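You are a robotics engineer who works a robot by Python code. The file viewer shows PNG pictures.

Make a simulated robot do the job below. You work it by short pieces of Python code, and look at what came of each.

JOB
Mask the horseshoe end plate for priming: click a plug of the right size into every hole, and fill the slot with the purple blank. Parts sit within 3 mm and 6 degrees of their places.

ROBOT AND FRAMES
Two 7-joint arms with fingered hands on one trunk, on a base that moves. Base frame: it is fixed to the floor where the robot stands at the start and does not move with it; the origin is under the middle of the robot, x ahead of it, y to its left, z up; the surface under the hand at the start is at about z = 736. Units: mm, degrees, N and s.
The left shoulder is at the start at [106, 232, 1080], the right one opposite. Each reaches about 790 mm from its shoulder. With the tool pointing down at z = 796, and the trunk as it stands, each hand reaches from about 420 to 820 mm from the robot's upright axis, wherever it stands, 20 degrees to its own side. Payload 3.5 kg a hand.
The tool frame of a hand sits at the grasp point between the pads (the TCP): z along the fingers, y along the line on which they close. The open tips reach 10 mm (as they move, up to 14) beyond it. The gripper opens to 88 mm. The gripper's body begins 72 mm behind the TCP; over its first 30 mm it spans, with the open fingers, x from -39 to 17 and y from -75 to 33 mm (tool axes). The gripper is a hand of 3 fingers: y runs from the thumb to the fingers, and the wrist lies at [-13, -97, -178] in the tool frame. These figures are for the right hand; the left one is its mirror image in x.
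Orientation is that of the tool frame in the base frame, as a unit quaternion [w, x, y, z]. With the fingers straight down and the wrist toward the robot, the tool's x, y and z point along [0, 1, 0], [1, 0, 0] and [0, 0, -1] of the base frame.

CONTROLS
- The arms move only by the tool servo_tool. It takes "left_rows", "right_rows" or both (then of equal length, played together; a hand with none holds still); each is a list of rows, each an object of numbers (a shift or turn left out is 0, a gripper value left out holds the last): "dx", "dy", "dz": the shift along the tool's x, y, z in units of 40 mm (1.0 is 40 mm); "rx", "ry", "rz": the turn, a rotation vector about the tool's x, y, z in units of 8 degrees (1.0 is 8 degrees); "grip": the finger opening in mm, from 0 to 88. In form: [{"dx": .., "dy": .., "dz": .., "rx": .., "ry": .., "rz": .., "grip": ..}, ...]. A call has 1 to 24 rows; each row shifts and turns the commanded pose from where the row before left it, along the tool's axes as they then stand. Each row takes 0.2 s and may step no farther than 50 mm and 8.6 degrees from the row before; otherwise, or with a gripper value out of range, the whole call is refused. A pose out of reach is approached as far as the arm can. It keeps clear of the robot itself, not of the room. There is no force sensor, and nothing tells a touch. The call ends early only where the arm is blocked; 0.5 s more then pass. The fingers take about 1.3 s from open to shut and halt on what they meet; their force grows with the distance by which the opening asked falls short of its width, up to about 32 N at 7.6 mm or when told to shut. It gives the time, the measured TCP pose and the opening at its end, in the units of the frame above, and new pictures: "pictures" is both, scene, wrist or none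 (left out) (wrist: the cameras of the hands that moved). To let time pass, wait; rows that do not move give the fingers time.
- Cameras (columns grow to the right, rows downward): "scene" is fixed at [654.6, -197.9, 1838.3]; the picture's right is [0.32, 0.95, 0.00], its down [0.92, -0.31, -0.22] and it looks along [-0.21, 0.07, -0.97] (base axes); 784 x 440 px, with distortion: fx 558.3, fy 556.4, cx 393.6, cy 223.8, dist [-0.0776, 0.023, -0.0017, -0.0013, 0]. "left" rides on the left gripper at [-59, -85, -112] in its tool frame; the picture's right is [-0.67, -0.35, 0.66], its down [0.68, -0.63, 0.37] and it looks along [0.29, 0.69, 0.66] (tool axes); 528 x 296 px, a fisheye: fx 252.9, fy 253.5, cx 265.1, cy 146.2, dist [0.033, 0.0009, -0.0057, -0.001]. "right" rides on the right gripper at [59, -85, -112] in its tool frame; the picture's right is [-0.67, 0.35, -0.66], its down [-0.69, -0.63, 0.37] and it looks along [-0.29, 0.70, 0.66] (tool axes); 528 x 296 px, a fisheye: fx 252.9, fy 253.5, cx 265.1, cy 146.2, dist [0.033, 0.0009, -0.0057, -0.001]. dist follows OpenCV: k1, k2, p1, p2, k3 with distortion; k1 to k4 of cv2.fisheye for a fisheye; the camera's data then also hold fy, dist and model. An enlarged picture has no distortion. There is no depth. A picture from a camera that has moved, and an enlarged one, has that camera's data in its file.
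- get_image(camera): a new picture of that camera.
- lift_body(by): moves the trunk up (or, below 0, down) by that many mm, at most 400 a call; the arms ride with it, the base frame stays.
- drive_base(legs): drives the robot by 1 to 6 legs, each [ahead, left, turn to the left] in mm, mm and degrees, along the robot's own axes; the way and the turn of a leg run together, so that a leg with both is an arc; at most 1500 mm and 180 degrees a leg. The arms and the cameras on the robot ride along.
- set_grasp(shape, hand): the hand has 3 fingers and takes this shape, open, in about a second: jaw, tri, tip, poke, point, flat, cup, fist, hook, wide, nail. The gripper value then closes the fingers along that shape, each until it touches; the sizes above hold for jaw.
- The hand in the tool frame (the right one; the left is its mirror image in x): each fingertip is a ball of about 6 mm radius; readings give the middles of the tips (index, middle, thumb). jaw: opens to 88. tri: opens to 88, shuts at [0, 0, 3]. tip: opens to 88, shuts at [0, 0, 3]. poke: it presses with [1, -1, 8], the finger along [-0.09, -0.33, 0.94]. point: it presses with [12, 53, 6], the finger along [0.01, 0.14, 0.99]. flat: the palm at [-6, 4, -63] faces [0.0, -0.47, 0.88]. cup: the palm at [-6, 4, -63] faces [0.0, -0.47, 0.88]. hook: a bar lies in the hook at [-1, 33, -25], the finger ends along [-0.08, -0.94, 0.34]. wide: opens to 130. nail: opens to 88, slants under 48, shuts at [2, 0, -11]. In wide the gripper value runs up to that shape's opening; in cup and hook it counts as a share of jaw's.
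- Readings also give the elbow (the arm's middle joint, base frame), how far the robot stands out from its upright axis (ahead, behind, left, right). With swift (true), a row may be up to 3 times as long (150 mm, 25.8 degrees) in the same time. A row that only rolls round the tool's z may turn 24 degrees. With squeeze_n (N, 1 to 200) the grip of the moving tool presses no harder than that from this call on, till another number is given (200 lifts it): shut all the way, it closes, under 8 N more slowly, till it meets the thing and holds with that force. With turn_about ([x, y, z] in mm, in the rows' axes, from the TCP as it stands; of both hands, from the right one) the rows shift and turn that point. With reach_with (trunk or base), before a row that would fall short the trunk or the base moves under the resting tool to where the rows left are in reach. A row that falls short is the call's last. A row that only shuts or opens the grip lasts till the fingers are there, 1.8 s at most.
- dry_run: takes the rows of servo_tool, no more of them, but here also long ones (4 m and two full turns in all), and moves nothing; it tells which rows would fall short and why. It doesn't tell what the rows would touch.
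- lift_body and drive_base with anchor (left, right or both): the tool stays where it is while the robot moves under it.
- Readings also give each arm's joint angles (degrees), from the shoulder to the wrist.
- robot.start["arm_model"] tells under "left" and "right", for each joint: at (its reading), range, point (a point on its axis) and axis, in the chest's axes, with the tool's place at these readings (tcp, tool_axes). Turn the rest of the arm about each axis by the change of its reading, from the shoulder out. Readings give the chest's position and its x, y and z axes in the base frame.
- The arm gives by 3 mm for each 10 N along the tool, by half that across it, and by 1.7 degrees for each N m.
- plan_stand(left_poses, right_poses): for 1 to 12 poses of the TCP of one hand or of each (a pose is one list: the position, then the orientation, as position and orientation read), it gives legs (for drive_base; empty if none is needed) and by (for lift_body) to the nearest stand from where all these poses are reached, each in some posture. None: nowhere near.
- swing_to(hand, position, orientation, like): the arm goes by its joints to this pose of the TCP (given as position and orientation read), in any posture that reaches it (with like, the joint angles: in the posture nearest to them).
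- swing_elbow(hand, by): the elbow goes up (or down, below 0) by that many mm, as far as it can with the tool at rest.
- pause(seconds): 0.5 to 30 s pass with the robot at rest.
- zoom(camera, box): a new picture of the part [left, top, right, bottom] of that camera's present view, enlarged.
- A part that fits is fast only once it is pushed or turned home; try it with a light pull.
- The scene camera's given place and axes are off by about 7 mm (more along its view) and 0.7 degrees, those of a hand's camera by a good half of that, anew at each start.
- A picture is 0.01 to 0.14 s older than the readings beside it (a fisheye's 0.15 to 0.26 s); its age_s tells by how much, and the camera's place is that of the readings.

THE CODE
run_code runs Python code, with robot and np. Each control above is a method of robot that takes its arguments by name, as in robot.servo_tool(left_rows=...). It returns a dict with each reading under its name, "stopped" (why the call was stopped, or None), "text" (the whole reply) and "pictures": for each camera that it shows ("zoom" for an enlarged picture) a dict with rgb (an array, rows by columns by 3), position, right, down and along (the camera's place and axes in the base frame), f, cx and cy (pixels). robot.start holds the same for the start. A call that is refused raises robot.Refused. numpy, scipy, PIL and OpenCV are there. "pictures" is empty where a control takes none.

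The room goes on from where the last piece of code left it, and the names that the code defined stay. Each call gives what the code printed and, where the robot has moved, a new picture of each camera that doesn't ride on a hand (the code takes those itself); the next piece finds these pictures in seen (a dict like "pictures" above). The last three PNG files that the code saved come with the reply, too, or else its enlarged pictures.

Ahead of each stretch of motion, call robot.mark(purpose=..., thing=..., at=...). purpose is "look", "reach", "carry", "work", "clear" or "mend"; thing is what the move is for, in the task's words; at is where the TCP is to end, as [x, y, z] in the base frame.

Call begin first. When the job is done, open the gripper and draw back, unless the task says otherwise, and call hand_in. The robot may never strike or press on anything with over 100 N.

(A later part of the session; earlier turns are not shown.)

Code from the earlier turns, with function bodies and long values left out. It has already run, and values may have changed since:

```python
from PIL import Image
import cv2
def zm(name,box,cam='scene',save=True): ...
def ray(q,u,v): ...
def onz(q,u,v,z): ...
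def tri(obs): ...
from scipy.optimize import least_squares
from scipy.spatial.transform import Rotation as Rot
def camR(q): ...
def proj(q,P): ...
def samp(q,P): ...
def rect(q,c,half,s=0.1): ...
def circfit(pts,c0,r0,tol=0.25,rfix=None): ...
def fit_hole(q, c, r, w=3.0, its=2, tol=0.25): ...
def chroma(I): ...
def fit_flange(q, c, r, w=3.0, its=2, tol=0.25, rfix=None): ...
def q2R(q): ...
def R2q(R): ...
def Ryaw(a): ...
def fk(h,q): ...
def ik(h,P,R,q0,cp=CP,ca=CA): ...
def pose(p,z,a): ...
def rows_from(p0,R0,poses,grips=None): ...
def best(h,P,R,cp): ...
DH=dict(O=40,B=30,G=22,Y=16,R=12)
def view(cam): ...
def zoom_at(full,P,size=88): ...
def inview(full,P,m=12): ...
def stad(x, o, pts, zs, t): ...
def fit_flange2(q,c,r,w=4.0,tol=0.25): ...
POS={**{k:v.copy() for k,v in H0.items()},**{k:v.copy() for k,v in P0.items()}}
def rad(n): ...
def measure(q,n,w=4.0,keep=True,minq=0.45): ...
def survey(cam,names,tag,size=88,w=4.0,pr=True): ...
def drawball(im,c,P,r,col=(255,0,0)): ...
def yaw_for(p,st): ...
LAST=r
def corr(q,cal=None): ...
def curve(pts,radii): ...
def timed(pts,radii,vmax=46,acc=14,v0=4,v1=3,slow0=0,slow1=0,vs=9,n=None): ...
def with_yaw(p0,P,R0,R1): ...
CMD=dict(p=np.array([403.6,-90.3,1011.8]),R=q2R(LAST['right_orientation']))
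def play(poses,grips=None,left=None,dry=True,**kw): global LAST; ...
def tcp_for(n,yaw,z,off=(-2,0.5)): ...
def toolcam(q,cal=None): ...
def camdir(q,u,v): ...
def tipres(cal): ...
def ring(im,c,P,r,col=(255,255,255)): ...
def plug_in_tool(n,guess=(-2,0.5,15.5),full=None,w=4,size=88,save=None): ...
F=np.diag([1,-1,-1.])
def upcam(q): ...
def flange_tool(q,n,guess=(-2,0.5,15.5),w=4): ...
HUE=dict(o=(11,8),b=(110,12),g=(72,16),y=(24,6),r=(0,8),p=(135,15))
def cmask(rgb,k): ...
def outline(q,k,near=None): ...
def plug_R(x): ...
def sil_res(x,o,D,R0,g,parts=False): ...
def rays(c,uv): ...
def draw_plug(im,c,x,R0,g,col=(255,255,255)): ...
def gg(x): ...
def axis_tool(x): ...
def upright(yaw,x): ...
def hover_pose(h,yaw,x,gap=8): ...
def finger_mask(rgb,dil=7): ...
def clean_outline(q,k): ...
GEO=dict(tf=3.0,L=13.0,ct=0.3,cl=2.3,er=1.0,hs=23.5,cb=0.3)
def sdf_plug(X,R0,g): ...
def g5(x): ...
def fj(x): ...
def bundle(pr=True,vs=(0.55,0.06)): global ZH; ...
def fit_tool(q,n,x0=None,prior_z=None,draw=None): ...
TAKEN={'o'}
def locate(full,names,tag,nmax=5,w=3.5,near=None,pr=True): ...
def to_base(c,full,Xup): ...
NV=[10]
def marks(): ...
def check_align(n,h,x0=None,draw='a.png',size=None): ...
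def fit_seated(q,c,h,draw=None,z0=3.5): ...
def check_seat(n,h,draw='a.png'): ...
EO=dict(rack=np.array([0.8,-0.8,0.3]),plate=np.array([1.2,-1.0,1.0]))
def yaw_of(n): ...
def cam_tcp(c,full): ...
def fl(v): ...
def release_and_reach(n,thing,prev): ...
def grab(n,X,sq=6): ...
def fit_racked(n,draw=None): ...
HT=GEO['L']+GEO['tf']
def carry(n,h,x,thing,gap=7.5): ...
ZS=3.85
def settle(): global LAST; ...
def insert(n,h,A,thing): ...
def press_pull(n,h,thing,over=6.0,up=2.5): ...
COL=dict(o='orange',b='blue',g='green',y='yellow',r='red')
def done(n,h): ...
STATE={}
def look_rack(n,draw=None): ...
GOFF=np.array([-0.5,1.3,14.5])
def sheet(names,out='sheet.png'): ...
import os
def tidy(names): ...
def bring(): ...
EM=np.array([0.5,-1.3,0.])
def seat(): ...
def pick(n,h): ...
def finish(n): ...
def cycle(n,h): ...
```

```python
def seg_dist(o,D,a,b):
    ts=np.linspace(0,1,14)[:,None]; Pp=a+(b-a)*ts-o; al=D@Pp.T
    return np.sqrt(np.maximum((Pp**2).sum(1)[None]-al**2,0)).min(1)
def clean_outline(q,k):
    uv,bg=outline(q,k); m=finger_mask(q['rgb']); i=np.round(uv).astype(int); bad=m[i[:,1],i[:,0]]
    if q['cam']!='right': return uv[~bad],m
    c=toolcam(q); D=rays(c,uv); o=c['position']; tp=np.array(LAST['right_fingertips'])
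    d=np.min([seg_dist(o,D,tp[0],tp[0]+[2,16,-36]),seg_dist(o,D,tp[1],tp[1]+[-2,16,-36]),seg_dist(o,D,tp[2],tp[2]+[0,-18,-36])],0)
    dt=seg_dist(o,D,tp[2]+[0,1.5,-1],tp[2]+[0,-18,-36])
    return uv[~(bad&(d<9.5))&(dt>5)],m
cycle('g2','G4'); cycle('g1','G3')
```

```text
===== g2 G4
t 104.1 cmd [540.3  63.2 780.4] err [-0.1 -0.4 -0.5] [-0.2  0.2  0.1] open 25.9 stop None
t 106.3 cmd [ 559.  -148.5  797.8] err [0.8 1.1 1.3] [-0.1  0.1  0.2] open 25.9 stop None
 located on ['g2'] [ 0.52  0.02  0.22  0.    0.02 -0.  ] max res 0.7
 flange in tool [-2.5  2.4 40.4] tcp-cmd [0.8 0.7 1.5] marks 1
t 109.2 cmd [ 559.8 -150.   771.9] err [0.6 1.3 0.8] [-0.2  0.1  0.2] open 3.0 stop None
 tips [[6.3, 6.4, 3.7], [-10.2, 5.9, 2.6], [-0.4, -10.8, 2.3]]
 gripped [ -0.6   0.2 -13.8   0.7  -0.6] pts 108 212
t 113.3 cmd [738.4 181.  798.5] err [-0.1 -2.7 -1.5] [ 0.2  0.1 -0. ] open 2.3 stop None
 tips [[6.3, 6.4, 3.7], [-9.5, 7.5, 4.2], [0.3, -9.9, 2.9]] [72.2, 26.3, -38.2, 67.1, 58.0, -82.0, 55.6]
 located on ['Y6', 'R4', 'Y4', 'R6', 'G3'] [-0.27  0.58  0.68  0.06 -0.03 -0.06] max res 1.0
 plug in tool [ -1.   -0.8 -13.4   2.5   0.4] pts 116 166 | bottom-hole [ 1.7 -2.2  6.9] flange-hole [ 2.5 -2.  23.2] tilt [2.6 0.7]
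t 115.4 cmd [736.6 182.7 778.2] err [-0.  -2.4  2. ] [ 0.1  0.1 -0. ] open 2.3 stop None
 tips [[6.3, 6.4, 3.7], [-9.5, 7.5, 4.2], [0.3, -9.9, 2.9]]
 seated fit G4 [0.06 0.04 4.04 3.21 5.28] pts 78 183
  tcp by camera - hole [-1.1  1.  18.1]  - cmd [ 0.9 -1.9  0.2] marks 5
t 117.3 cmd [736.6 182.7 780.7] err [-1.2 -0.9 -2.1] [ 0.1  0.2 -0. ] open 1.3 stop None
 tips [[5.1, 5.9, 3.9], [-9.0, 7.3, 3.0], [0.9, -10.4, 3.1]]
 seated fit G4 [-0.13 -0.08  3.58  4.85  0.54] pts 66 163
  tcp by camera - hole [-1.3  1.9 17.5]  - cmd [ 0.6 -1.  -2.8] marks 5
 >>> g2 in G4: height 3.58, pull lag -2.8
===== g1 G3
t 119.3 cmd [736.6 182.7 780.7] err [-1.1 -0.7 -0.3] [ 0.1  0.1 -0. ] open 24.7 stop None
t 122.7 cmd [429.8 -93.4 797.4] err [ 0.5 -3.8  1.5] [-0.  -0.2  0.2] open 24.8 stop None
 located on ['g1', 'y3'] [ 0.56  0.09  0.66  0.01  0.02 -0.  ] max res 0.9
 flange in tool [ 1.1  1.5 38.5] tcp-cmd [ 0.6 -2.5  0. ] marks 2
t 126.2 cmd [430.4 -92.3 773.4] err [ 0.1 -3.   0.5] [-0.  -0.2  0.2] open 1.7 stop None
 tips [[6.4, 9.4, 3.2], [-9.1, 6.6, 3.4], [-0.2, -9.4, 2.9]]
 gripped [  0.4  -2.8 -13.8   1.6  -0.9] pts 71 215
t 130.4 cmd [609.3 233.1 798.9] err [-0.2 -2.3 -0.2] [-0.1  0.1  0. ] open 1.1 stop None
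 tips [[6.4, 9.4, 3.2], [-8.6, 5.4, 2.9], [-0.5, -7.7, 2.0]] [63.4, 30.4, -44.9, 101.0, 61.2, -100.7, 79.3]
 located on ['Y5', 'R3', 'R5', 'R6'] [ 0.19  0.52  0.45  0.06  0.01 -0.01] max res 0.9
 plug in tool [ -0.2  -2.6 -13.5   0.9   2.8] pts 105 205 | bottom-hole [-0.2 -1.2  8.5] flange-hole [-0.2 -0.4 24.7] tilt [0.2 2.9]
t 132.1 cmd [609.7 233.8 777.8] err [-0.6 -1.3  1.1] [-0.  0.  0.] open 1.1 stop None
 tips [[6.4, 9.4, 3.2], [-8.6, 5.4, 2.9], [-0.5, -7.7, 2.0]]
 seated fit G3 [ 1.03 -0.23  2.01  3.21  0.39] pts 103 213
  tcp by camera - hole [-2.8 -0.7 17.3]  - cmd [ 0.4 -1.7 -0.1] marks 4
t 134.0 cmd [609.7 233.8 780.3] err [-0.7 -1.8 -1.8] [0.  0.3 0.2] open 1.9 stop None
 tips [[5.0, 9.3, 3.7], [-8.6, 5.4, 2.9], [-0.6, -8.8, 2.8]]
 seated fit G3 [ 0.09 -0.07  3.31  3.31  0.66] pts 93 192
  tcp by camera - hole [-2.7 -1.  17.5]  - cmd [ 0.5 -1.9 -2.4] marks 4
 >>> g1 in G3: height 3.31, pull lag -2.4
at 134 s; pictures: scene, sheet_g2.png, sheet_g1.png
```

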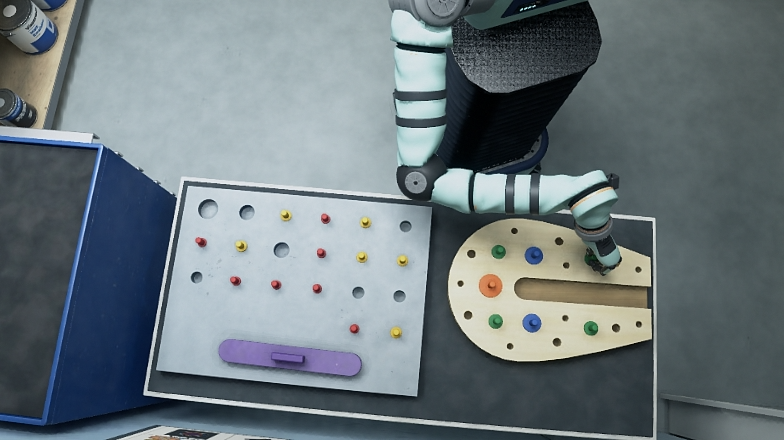

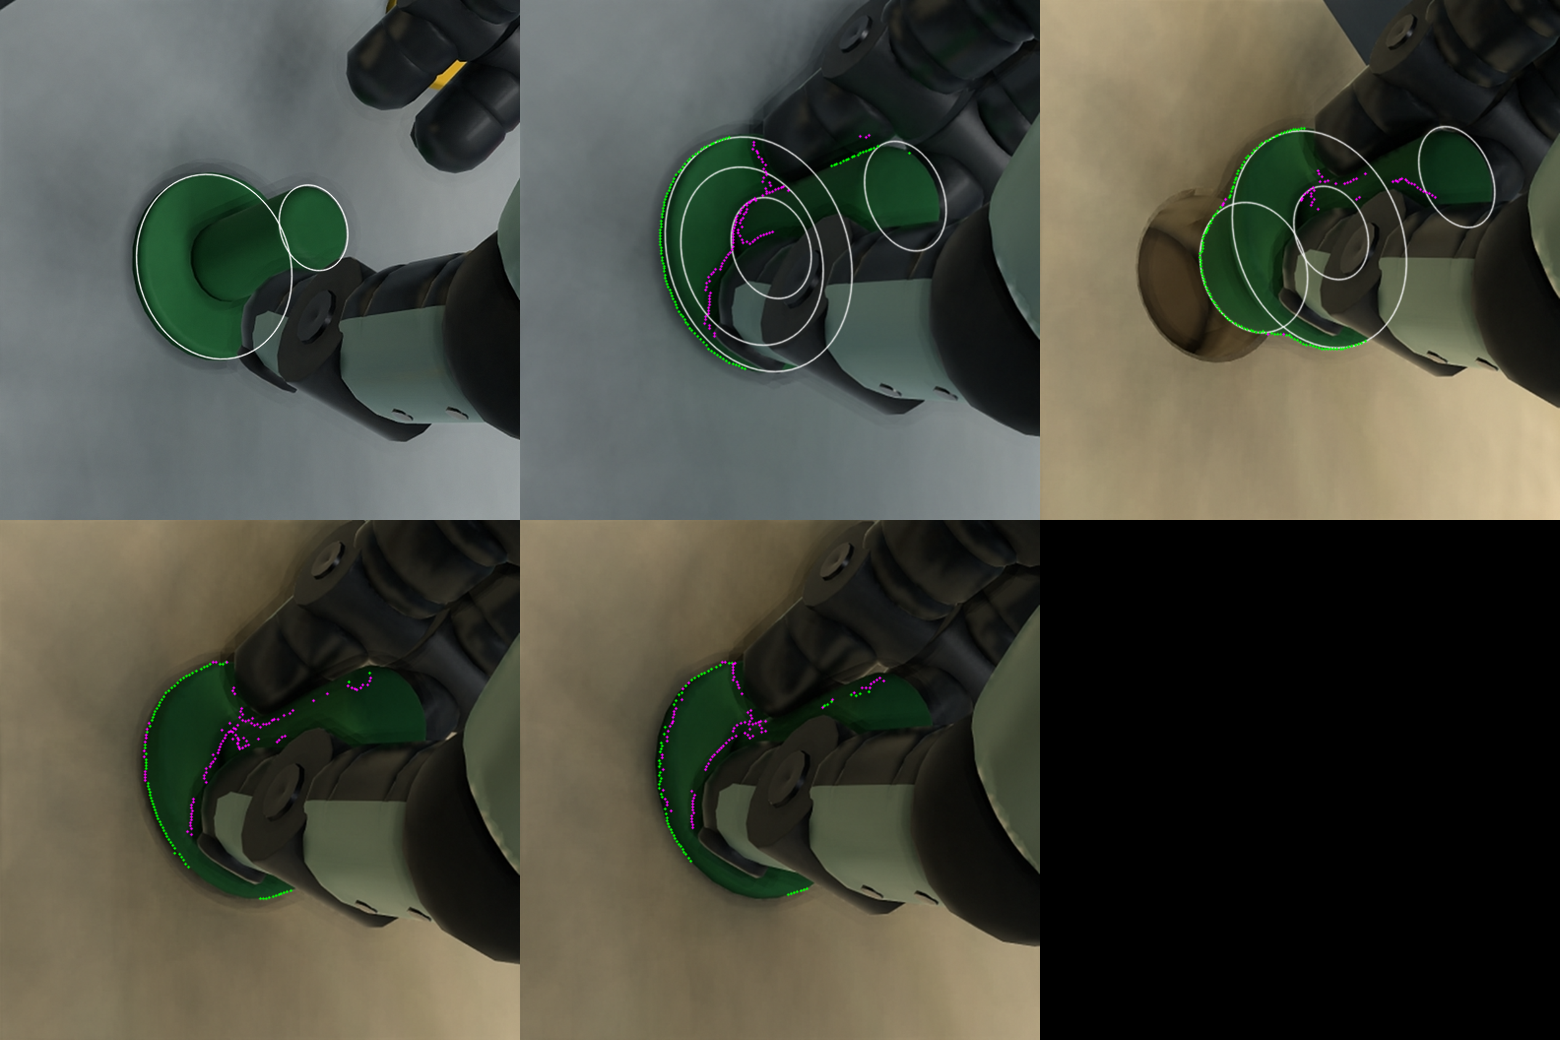

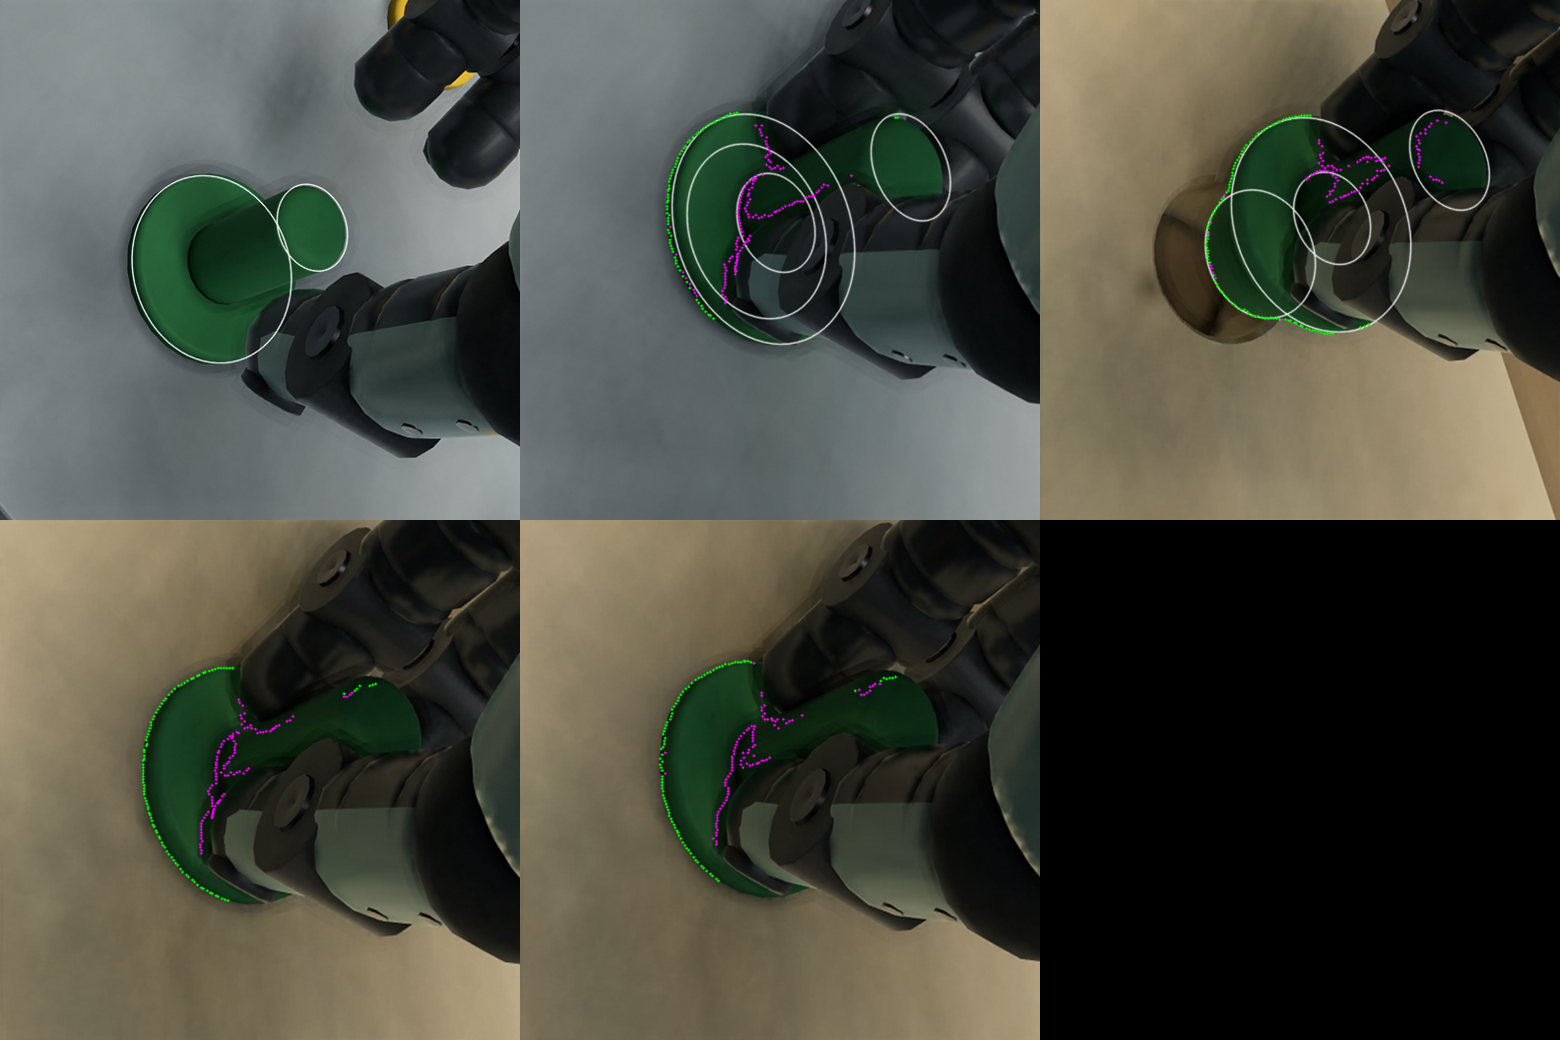

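```python
def cmask(rgb,k):
    hsv=cv2.cvtColor(cv2.GaussianBlur(rgb,(0,0),1.0),cv2.COLOR_RGB2HSV).astype(int); h0,dh=HUE[k]
    d=np.abs((hsv[...,0]-h0+90)%180-90); smin=dict(o=140,b=130,g=100,y=165,r=125,p=70)[k]
    return (d<=dh)&(hsv[...,1]>smin)&(hsv[...,2]>11)
HUE['g']=(70,20);HUE['r']=(0,7)
s=check_seat('g1','G3',draw='a.png')
full=view('right'); c,k=locate(full,[m for m in marks() if m not in('g@G4','g@G3')],'tmp')
q=zoom_at(full,POS['G4']+[0,0,8],60); fit_seated(q,c,'G4',draw='b.png')
```

```text
seated fit G3 [-0.03  0.01  3.69  0.24  0.14] pts 90 90
  tcp by camera - hole [-2.7 -0.9 17.6]  - cmd [ 0.5 -1.9 -2.4] marks 5
 located on ['Y5', 'R3', 'R5', 'R6'] [-0.25  0.06  0.1   0.07  0.02 -0.07] max res 0.9
 seated fit G4 [0.  0.  3.5 0.  0. ] pts 0 0
at 134 s; pictures: a.png, b.png
```

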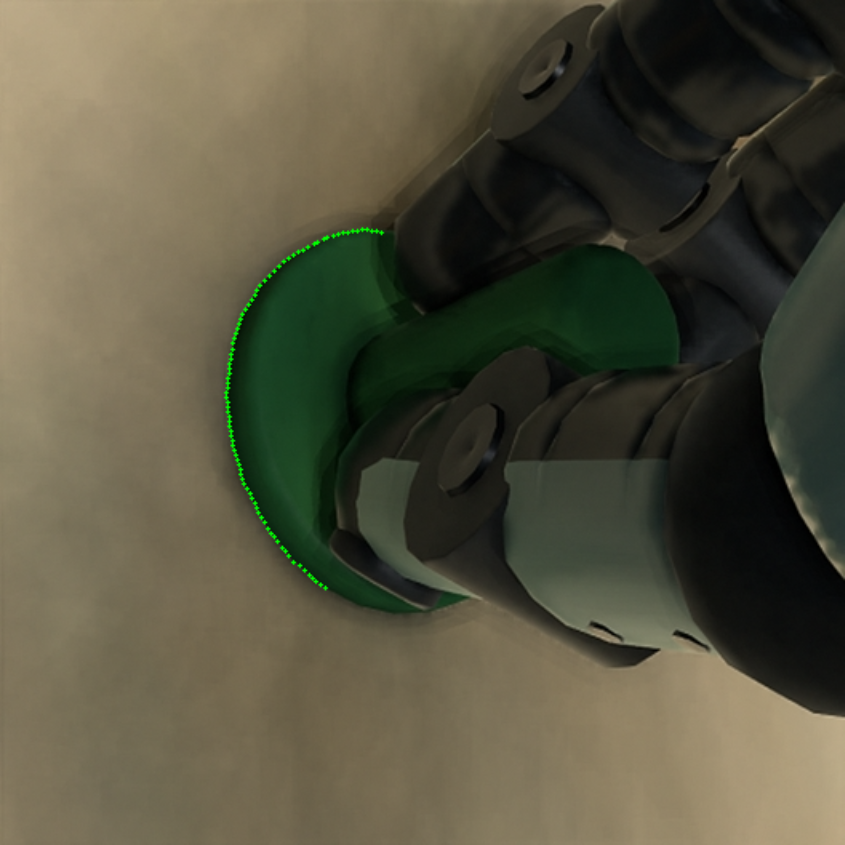

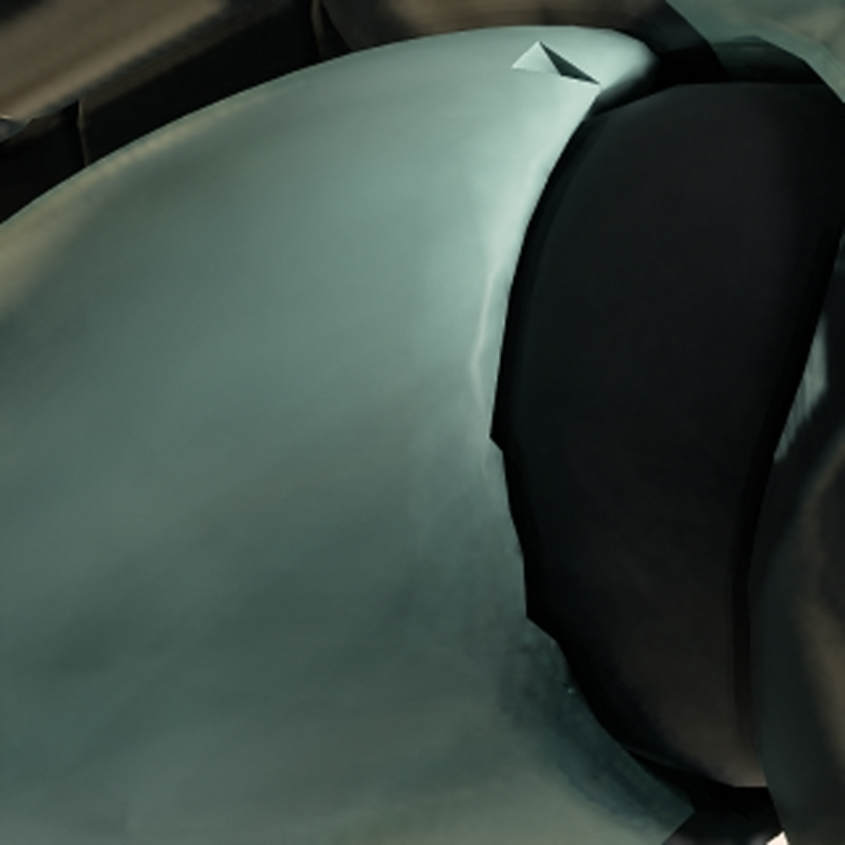

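```python
_fs=fit_seated
def fit_seated(q,c,h,draw=None,z0=3.7):
    k=h[0].lower(); R0=DH[h[0]]/2; cq=dict(q); cq.update({a:c[a] for a in('position','right','down','along')})
    uv,m=clean_outline(q,k); D=rays(cq,uv); o=np.tile(cq['position'],(len(D),1)); g={**GEO,'L':0.01,'cl':0.3,'ct':0.3}
    xi=np.r_[POS[h]+[0,0,z0],0,0]; x=xi.copy(); keep=np.abs(sil_res(x,o,D,R0,g))<4; uv,D,o=uv[keep],D[keep],o[keep]
    for fsc in (1.0,0.3,0.12): x=least_squares(lambda x:np.r_[sil_res(x,o,D,R0,g),(x-xi)*[.6,.6,.003,.1,.1]],x,loss='cauchy',f_scale=fsc,x_scale=1).x
    res=sil_res(x,o,D,R0,g); ng=int((np.abs(res)<0.2).sum())
    if draw:
        im=q['rgb'].copy()
        for p_,e in zip(uv,res): cv2.circle(im,tuple(np.round(p_).astype(int).tolist()),1,(0,255,0) if abs(e)<0.2 else (255,0,255),-1)
        Image.fromarray(cv2.resize(im,None,fx=1.6,fy=1.6)).save(draw)
    out=x-np.r_[POS[h],0,0]
    with np.printoptions(precision=2): print(' seated fit',h,out,'pts',ng,len(res))
    if ng<25: out[2]=np.nan
    return out
n,h='y2','Y4'
xg=pick(n,h); assert -2.6<xg[0]<1.8 and abs(xg[2]+14.5)<3 and LAST['right_opening']>0.3,'grasp off'
A=bring()
```

```text
t 135.8 cmd [609.7 233.8 780.3] err [ 0.6 -2.4  0.3] [-0.1  0.1  0. ] open 26.7 stop None
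t 139.8 cmd [ 623.7 -176.9  797.5] err [-0.7  0.4 -0.8] [-0.2 -0.1  0.3] open 26.9 stop None
 located on ['r1'] [-0.56 -0.61  0.6   0.04 -0.03  0.01] max res 1.0
 flange in tool [-2.2  3.2 38.4] tcp-cmd [-0.5  0.7 -0.2] marks 1
t 143.1 cmd [ 624.8 -178.2  773.6] err [-0.2 -0.4 -1.5] [-0.1 -0.1  0.2] open 5.4 stop None
 tips [[5.9, 11.3, 2.7], [-9.1, 5.4, 2.2], [-0.6, -9.1, 1.8]]
 gripped [7.2 9.8 5.6 6.4 8. ] pts 58 93
Traceback (most recent call last):
  File "code51", line 18, in <module>
    xg=pick(n,h); assert -2.6<xg[0]<1.8 and abs(xg[2]+14.5)<3 and LAST['right_opening']>0.3,'grasp off'
                         ^^^^^^^^^^^^^^^^^^^^^^^^^^^^^^^^^^^^^^^^^^^^^^^^^^^^^^^^^^^^^^^^^^
AssertionError: grasp off
at 143 s; pictures: scene, p1.png, p2.png
```

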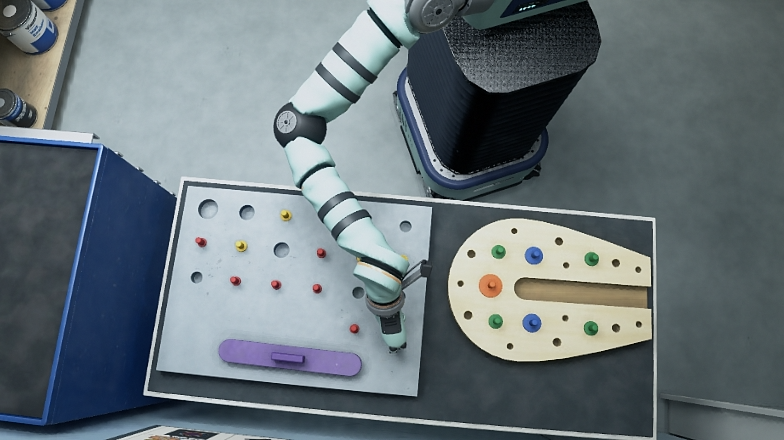

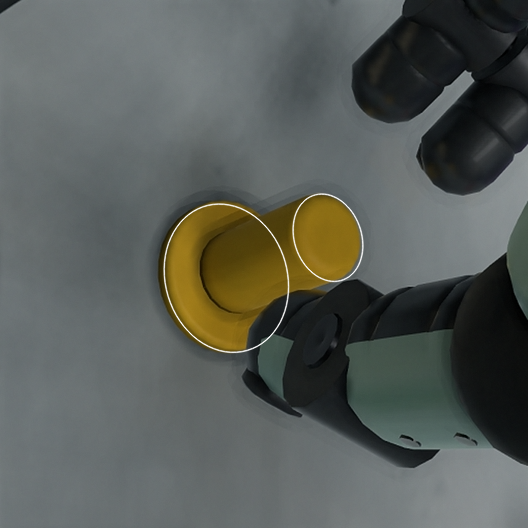

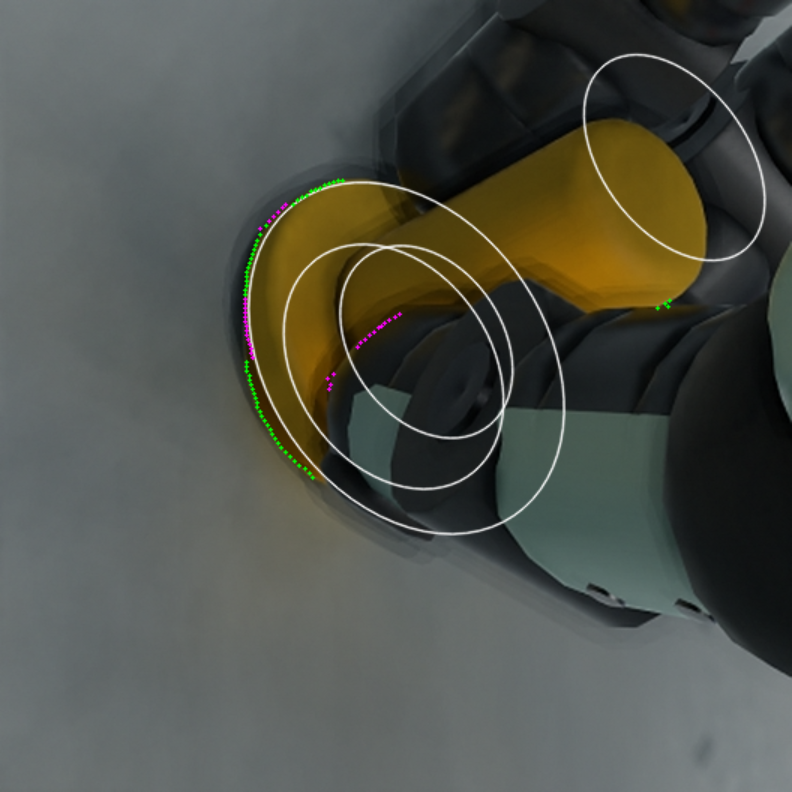

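```python
HUE['y']=(22,6)
def outline2(q,k):
    # flange and shank edges clear of the fingers, plus the stem's edges where it stands before the two fingers
    uv,bg=outline(q,k); m=finger_mask(q['rgb']); i=np.round(uv).astype(int); bad=m[i[:,1],i[:,0]]
    c=toolcam(q); D=rays(c,uv); o=c['position']; tp=np.array(LAST['right_fingertips'])
    d=np.min([seg_dist(o,D,tp[0],tp[0]+[2,16,-36]),seg_dist(o,D,tp[1],tp[1]+[-2,16,-36]),seg_dist(o,D,tp[2],tp[2]+[0,-18,-36])],0)
    dt=seg_dist(o,D,tp[2]+[0,1.5,-1],tp[2]+[0,-18,-36])
    top=seg_dist(o,D,np.array([-0.5,1.3,-3.]),np.array([-0.5,1.3,-9.]))<9
    return uv[(~(bad&(d<9.5))&(dt>5.5))|(top&(dt>8.5))]
def fit_gen(q,k,xi,sig,shank,draw=None,uv=None,gate=3.5):
    R0=DH[k.upper()]/2; c=upcam(q); uv=outline2(q,k) if uv is None else uv; D=rays(c,uv); o=np.tile(c['position'],(len(D),1))
    g=GEO if shank else {**GEO,'L':0.01,'cl':0.3,'ct':0.3}; xi=np.array(xi,float); x=xi.copy(); sig=np.array(sig,float)
    keep=np.abs(sil_res(x,o,D,R0,g))<gate; uv,D,o=uv[keep],D[keep],o[keep]
    for fsc in (1.0,0.4,0.15):
        def f(x):
            r=sil_res(x,o,D,R0,g); r=np.sign(r)*fsc*np.sqrt(np.log1p((r/fsc)**2))
            return np.r_[r/0.35,(x-xi)/sig]
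        x=least_squares(f,x,x_scale=1).x
    res=sil_res(x,o,D,R0,g)
    if draw:
        im=np.clip(255*(q['rgb']/255.)**0.75,0,255).astype(np.uint8); draw_plug(im,c,x,R0,g)
        for p_,e in zip(uv,res): cv2.circle(im,tuple(np.round(p_).astype(int).tolist()),1,(0,255,0) if abs(e)<0.2 else (255,0,255),-1)
        Image.fromarray(cv2.resize(im,None,fx=1.5,fy=1.5)).save(draw)
    return x,int((np.abs(res)<0.2).sum()),len(res)
def fit_racked(n,draw=None):
    q=plug_in_tool(n,guess=(-2,1,10),size=int(np.clip(DH[n[0].upper()]*2+45,75,125)))
    x,g,N=fit_gen(q,n[0],np.r_[F@GOFF+[0,0,0.5],0,0],[2,2,0.9,2.5,2.5],False,draw); print(' gripped',x,'pts',g,N); return x
def fit_tool(q,n,x0=None,prior_z=None,draw=None):
    return fit_gen(q,n[0],x0,[1.5,1.5,0.6,5,5],True,draw)
xg=fit_racked('y2','p2.png'); STATE['xg']=xg
```

```text
gripped [  0.8  -2.3 -11.7   6.5  -0. ] pts 106 173
at 143 s; pictures: p2.png
```

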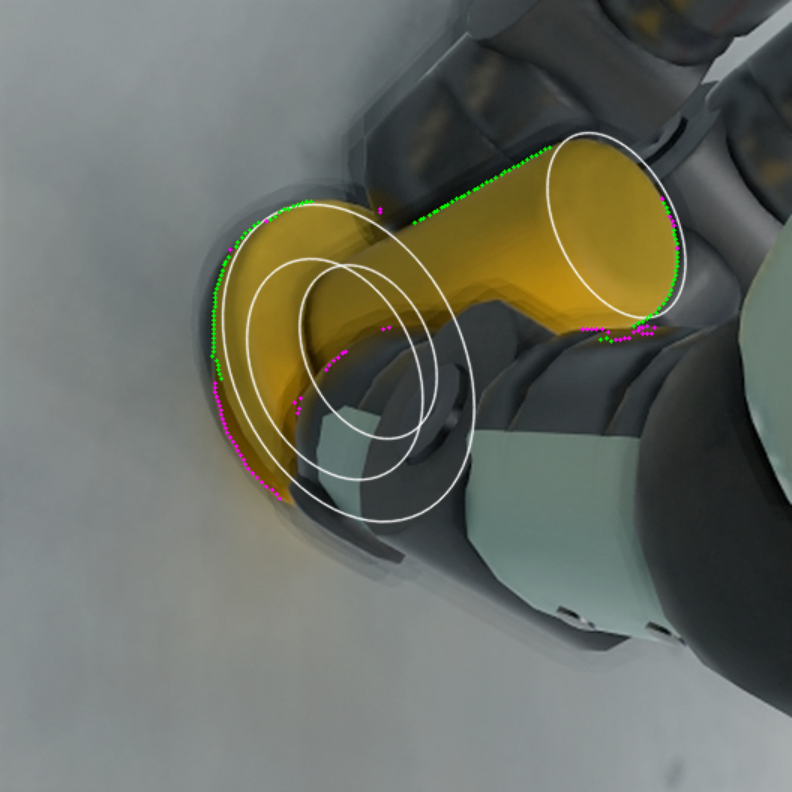

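```python
GOFF=np.array([-0.5,0.5,14.5])
def carry(n,h,x,thing,gap=7.5):
    TAKEN.add(n); R=upright(yaw_of(h),x) if np.hypot(x[3],x[4])>3 else Ryaw(yaw_of(h))
    hov=POS[h]+[0,0,gap+HT]-R@(F@x[:3])-EO['plate']; p0=CMD['p'].copy()
    robot.mark(purpose='carry',thing=thing,at=fl(hov-[0,0,gap+13]))
    zt=842.
    P=timed([p0,np.r_[p0[:2],zt],np.r_[hov[:2],zt],hov],[(42,60),(70,32)],slow0=14,vs=8,v1=2,slow1=3,acc=13,v0=3)
    poses=with_yaw(p0,P,CMD['R'],R)
    d=robot.dry_run(right_rows=rows_from(CMD['p'],CMD['R'],poses[:23]+[(hov-[0,0,28],R)]))['text']
    if not d.startswith('every row'): raise RuntimeError(d)
    if len(poses)>24: print('long',len(poses)); play(poses[:12],dry=False); poses=poses[12:]
    r=play(poses,dry=False); print(' tips',r['right_fingertips'],r['right_joint angles']); return r
def bring():
    n,h,thing,xg=[STATE[k] for k in('n','h','thing','xg')]
    x0=xg.copy(); carry(n,h,x0,thing); settle(); A=check_align(n,h,x0=x0,draw='p3.png'); STATE['A']=A
    STATE['free']=cam_tcp(A['c'],A['full'])[0]-CMD['p']; EO['plate']=0.75*EO['plate']+0.25*STATE['free']; return A
A=bring()
```

```text
t 146.8 cmd [737.4 107.7 796.2] err [-0.  -3.6  1. ] [ 0.1 -0.   0.2] open 5.3 stop None
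 tips [[5.4, 9.5, 3.6], [-9.6, 3.5, 3.7], [-0.6, -9.1, 1.8]] [63.8, 35.9, -35.1, 78.1, 53.2, -76.8, 56.5]
 located on ['R4', 'g@G4', 'Y6', 'R6'] [-0.24  0.77 -0.03 -0.04  0.01 -0.01] max res 1.1
 plug in tool [  1.4  -2.2 -11.5   3.2   1. ] pts 150 190 | bottom-hole [ 2.  -2.   8.3] flange-hole [ 1.1 -1.9 24.6] tilt [-3.2  0.6]
at 147 s; pictures: scene, p3.png
```

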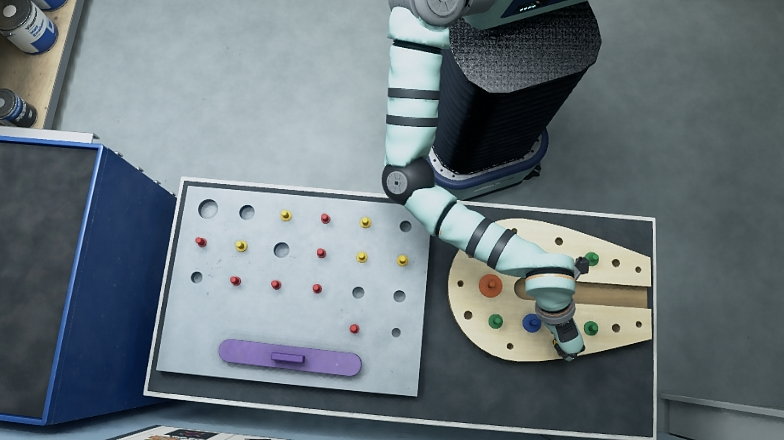

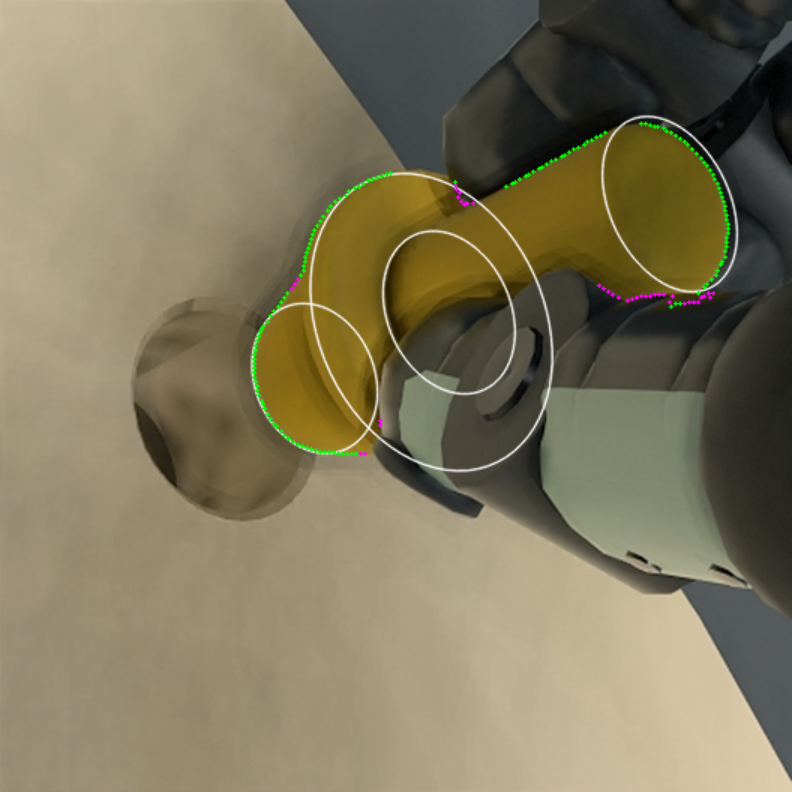

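```python
def insert(n,h,A,thing):
    p0=CMD['p'].copy(); R=CMD['R']; top=A['top']+POS[h]; bot=A['bot']+POS[h]; tcp=cam_tcp(A['c'],A['full'])[0]
    v=np.cross(A['ax'],[0,0,1.]); rv=0.8*v if np.degrees(np.linalg.norm(v))>2.5 else np.zeros(3); Rc=Rot.from_rotvec(rv).as_matrix()
    top2=tcp+Rc@(top-tcp)-POS[h]; bot2=tcp+Rc@(bot-tcp)-POS[h]
    e=-(0.5*top2+0.5*bot2); e[2]=0; dz=top2[2]-ZS
    assert np.hypot(*e[:2])<7 and 15<dz<27,(e,dz)
    big=np.hypot(*e[:2])>2
    prof=[(0.8,0.8),(1,2.2),(1,6),(1,dz*0.55),(1,dz-3),(1,dz)] if big else [(1,1.5),(1,5),(1,dz*0.55),(1,dz-3),(1,dz)]
    r=play([(p0+e*a-[0,0,z],Rot.from_rotvec(rv*a).as_matrix()@R) for a,z in prof],dry=False); r=settle(); print(' tips',r['right_fingertips'])
    return check_seat(n,h,draw='b.png')
def fit_seated(q,c,h,draw=None,z0=3.8):
    k=h[0].lower(); R0=DH[h[0]]/2; cq=dict(q); cq.update({a:c[a] for a in('position','right','down','along')})
    uv=outline2(q,k) if STATE.get('held',True) else outline(q,k)[0]; D=rays(cq,uv); o=np.tile(cq['position'],(len(D),1)); g={**GEO,'L':0.01,'cl':0.3,'ct':0.3}
    xi=np.r_[POS[h]+[0,0,z0],0,0]; x=xi.copy(); keep=np.abs(sil_res(x,o,D,R0,g))<4; uv,D,o=uv[keep],D[keep],o[keep]
    for fsc in (1.0,0.4,0.15):
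        def f(x):
            r=sil_res(x,o,D,R0,g); r=np.sign(r)*fsc*np.sqrt(np.log1p((r/fsc)**2)); return np.r_[r/0.35,(x-xi)/[.12,.12,10,1.5,1.5]]
        x=least_squares(f,x,x_scale=1).x
    res=sil_res(x,o,D,R0,g); ng=int((np.abs(res)<0.2).sum())
    if draw:
        im=np.clip(255*(q['rgb']/255.)**0.75,0,255).astype(np.uint8)
        for p_,e in zip(uv,res): cv2.circle(im,tuple(np.round(p_).astype(int).tolist()),1,(0,255,0) if abs(e)<0.2 else (255,0,255),-1)
        Image.fromarray(cv2.resize(im,None,fx=1.6,fy=1.6)).save(draw)
    out=x-np.r_[POS[h],0,0]
    with np.printoptions(precision=2): print(' seated fit',h,out,'pts',ng,len(res))
    if ng<25: out[2]=np.nan
    return out
finish('y2')
```

```text
t 148.8 cmd [737.3 108.6 775.5] err [-0.4 -2.4  0.3] [-0.2 -0.2  0. ] open 5.3 stop None
 tips [[5.9, 11.2, 2.8], [-9.6, 3.5, 3.7], [0.8, -8.9, 1.9]]
 seated fit Y4 [-0.04 -0.03  3.76  0.45  0.52] pts 139 185
  tcp by camera - hole [-3.5 -2.  15.4]  - cmd [ 1.  -3.   0.3] marks 3
t 150.7 cmd [737.3 108.6 778. ] err [-0.1 -1.9 -1.8] [-0.1  0.2  0. ] open 3.9 stop None
 tips [[5.3, 9.1, 2.5], [-9.6, 3.5, 3.7], [0.6, -9.6, 2.1]]
 seated fit Y4 [-0.01  0.02  3.63  0.33  0.39] pts 169 220
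  tcp by camera - hole [-3.1 -1.4 16. ]  - cmd [ 1.3 -2.5 -1.7] marks 3
 >>> y2 in Y4: height 3.63, pull lag -1.7
at 151 s; pictures: scene, sheet_y2.png
```

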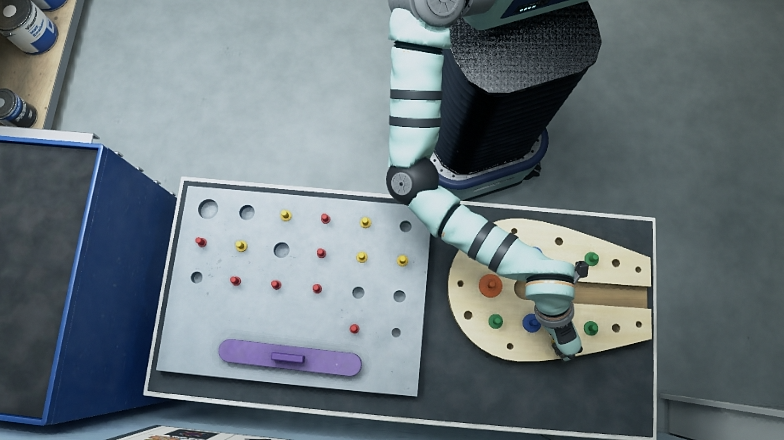

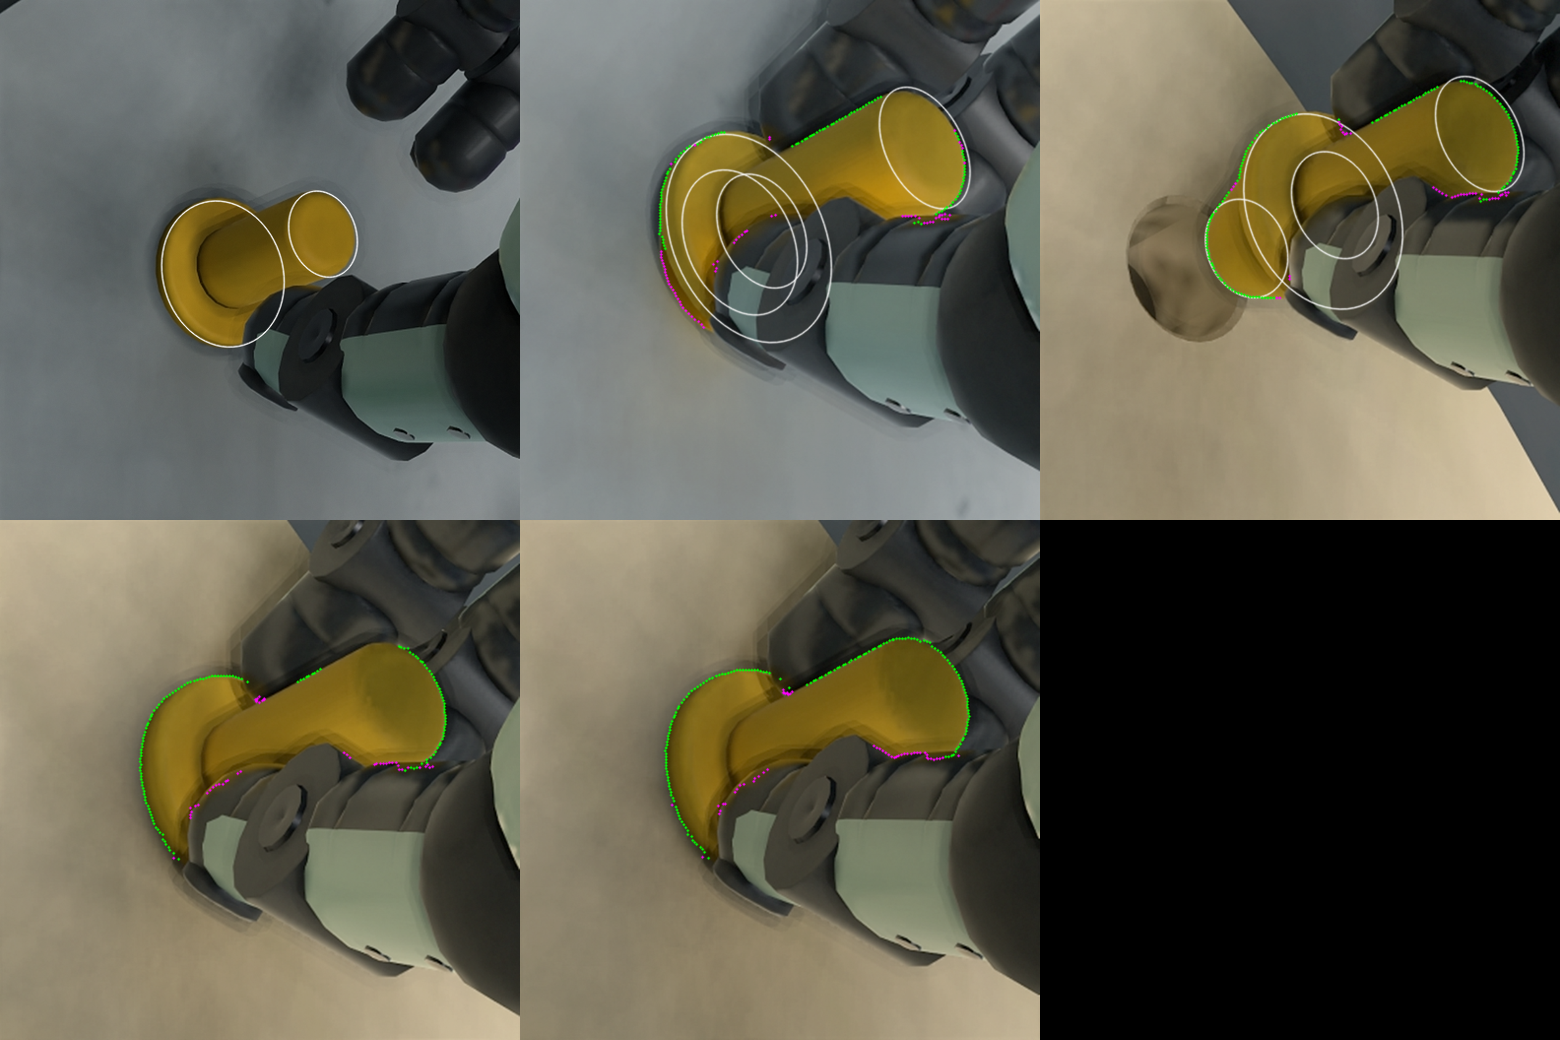

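```python
def look_rack(n,draw=None):
    full=view('right'); NV[0]+=1; c,k=locate(full,[m for m in marks() if m[0].islower() and '@' not in m and m[0]!='y'],'r%03d'%NV[0],nmax=4)
    t,Rt=cam_tcp(c,full); X=Rt.T@(POS[n]+[0,0,0.6]-t)
    q=zoom_at(full,POS[n]+[0,0,12],80); uv=clean_outline(q,n[0])[0]; ct=toolcam(q); tp=np.array(LAST['right_fingertips'])
    uv=uv[seg_dist(ct['position'],rays(ct,uv),tp[2]+[0,1.5,-1],tp[2]+[0,-18,-36])>7.5]
    x,g,N=fit_gen(q,n[0],np.r_[F@X,0,0],[1.2,1.2,0.4 if k>=2 else 0.8,0.5,0.5],False,draw,uv=uv); X2=F@x[:3]
    print(' flange in tool',X,'by outline',X2,g,N,'tcp-cmd',t-CMD['p'],'marks',k); assert g>60 and np.linalg.norm(X2-X)<3.5
    return X2,t-Rt@(X2-X),Rt,1
def bring():
    n,h,thing,xg=[STATE[k] for k in('n','h','thing','xg')]
    x0=xg*[1,1,1,0.6,0.6]; carry(n,h,x0,thing); settle(); A=check_align(n,h,x0=x0,draw='p3.png'); STATE['A']=A
    STATE['free']=cam_tcp(A['c'],A['full'])[0]-CMD['p']; EO['plate']=0.75*EO['plate']+0.25*STATE['free']; return A
def cycle(n,h):
    print('=====',n,h)
    xg=pick(n,h); assert -2.6<xg[0]<1.8 and abs(xg[2]+14)<3.2 and LAST['right_opening']>0.3 and np.hypot(*xg[3:])<9,'grasp off'
    A=bring(); assert A['good']>60 and A['k']>=2 and np.degrees(np.hypot(*A['ax'][:2]))<8 and abs(A['x'][2]-xg[2])<2,'hang off'
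    finish(n)
def seat():
    n,h,thing,A=[STATE[k] for k in('n','h','thing','A')]
    A=dict(A); adj=-0.35*(STATE['free']-EM); adj[2]=-0.6*STATE['free'][2]; A['top']=A['top']+adj; A['bot']=A['bot']+adj
    s0,t0=insert(n,h,A,thing); assert s0[2]<7.5,'not in'
    s1,t1=press_pull(n,h,thing,over=6+max(0,min(s0[2]-5,2))); lag=(t1-CMD['p'])[2]
    print(' >>> %s in %s: height %.2f, pull lag %.1f'%(n,h,s1[2],lag)); assert s1[2]<4.5 and lag<-0.9,'not fast?'
    done(n,h)
cycle('y1','Y6'); cycle('y4','Y5')
```

```text
===== y1 Y6
t 152.6 cmd [737.3 108.6 778. ] err [ 0.7 -2.2  1. ] [-0.   0.1  0. ] open 27.3 stop None
t 156.0 cmd [ 496.  -121.8  797.7] err [ 0.4 -0.5  0.4] [-0.1  0.3  0.4] open 27.3 stop None
 located on [] [0. 0. 0. 0. 0. 0.] max res 0.0
 flange in tool [-0.5  0.2 38.3] by outline [-0.4  0.5 38.1] 164 170 tcp-cmd [ 1.1 -0.8 -0.4] marks 0
t 159.2 cmd [ 496.1 -121.5  774. ] err [ 0.4 -1.7 -0.4] [-0.1  0.1  0.3] open 3.2 stop None
 tips [[5.5, 6.7, 4.0], [-8.1, 6.2, 3.1], [0.1, -11.8, 3.3]]
 gripped [ -0.8   0.  -14.3   0.5  -0.4] pts 123 180
t 163.5 cmd [753.  230.3 799. ] err [-1.8 -1.   0.3] [-0.   0.2 -0.2] open 0.9 stop None
 tips [[5.9, 6.2, 4.4], [-9.4, 5.9, 4.1], [0.4, -10.9, 2.8]] [78.8, 19.6, -42.0, 55.8, 57.2, -77.0, 53.4]
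 located on ['R6', 'g@G4', 'R5', 'Y5'] [-0.1   0.18  1.14  0.08 -0.03 -0.09] max res 1.6
 plug in tool [ -1.6  -0.3 -13.9   2.1   0.7] pts 123 176 | bottom-hole [-1.1  0.8  8.6] flange-hole [-0.5  1.1 24.9] tilt [2.  1.1]
t 165.5 cmd [753.7 229.7 778.1] err [-1.2 -1.   1.7] [ 0.1  0.1 -0.2] open 1.4 stop None
 tips [[5.3, 5.3, 3.8], [-8.1, 4.9, 2.3], [0.4, -10.9, 2.8]]
 seated fit Y6 [-0.03 -0.01  3.5   0.68  1.51] pts 123 174
  tcp by camera - hole [-0.4  1.5 17.6]  - cmd [ 0.2 -0.7 -0.1] marks 4
t 167.4 cmd [753.7 229.7 780.6] err [-0.9 -0.7 -0.8] [ 0.1  0.3 -0.2] open 1.8 stop None
 tips [[5.3, 5.3, 3.8], [-8.1, 4.9, 2.3], [-0.5, -12.4, 2.7]]
 seated fit Y6 [-0.03 -0.04  3.56  0.61  1.25] pts 121 188
  tcp by camera - hole [-0.1  1.7 18.2]  - cmd [ 0.6 -0.6 -2. ] marks 4
 >>> y1 in Y6: height 3.56, pull lag -2.0
===== y4 Y5
t 169.4 cmd [753.7 229.7 780.6] err [ 0.1 -1.3  0.3] [-0.   0.2 -0.2] open 28.7 stop None
t 173.5 cmd [ 464.3 -195.3  797.9] err [ 0.2  0.3 -1. ] [0.  0.2 0.2] open 28.9 stop None
 located on ['r3'] [-0.07  0.42 -0.1  -0.02 -0.    0.  ] max res 0.6
 flange in tool [-1.5 -0.3 36.9] by outline [-1.6 -0.4 36.9] 161 169 tcp-cmd [ 1.9 -0.2 -2. ] marks 1
t 176.6 cmd [ 463.6 -195.7  775.4] err [ 0.9  0.5 -0.6] [0.  0.2 0.2] open 5.4 stop None
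 tips [[4.8, 10.1, 3.8], [-9.7, 6.2, 3.0], [0.6, -10.4, 2.0]]
 gripped [  0.3  -0.6 -14.5  -0.5   0.4] pts 145 167
t 180.7 cmd [634.7 278.4 799.1] err [-0.8  1.7  2.1] [-0.2  0.1  0.2] open 3.8 stop None
 tips [[4.8, 10.1, 3.8], [-8.3, 5.0, 2.7], [0.0, -8.5, 2.9]] [71.5, 24.6, -50.0, 89.1, 60.5, -95.4, 78.5]
 located on ['R5', 'g@G3'] [-0.06 -0.19  0.54  0.01 -0.   -0.  ] max res 0.8
 plug in tool [  0.2  -2.  -14.3   0.5   1.7] pts 158 187 | bottom-hole [1.  1.  9.5] flange-hole [ 1.1  1.5 25.8] tilt [0.3 1.9]
t 182.6 cmd [633.7 277.6 777.9] err [-0.2  0.6  1.3] [-0.2  0.1  0.2] open 4.8 stop None
 tips [[5.5, 7.8, 2.9], [-8.3, 5.0, 2.7], [0.1, -9.8, 2.6]]
 seated fit Y5 [0.01 0.03 3.59 0.1  0.5 ] pts 156 208
  tcp by camera - hole [-1.5  0.1 17.8]  - cmd [ 0.8 -0.1  0.3] marks 2
t 184.3 cmd [633.7 277.6 780.4] err [-0.3 -0.  -0.7] [-0.2  0.1  0.1] open 5.8 stop None
 tips [[5.0, 9.2, 2.2], [-9.7, 6.2, 3.9], [0.1, -9.8, 2.6]]
 seated fit Y5 [-0.02  0.04  3.71  0.23  0.3 ] pts 161 203
  tcp by camera - hole [-1.7 -0.3 19. ]  - cmd [ 0.6 -0.5 -1. ] marks 2
 >>> y4 in Y5: height 3.71, pull lag -1.0
at 185 s; pictures: scene, sheet_y1.png, sheet_y4.png
```

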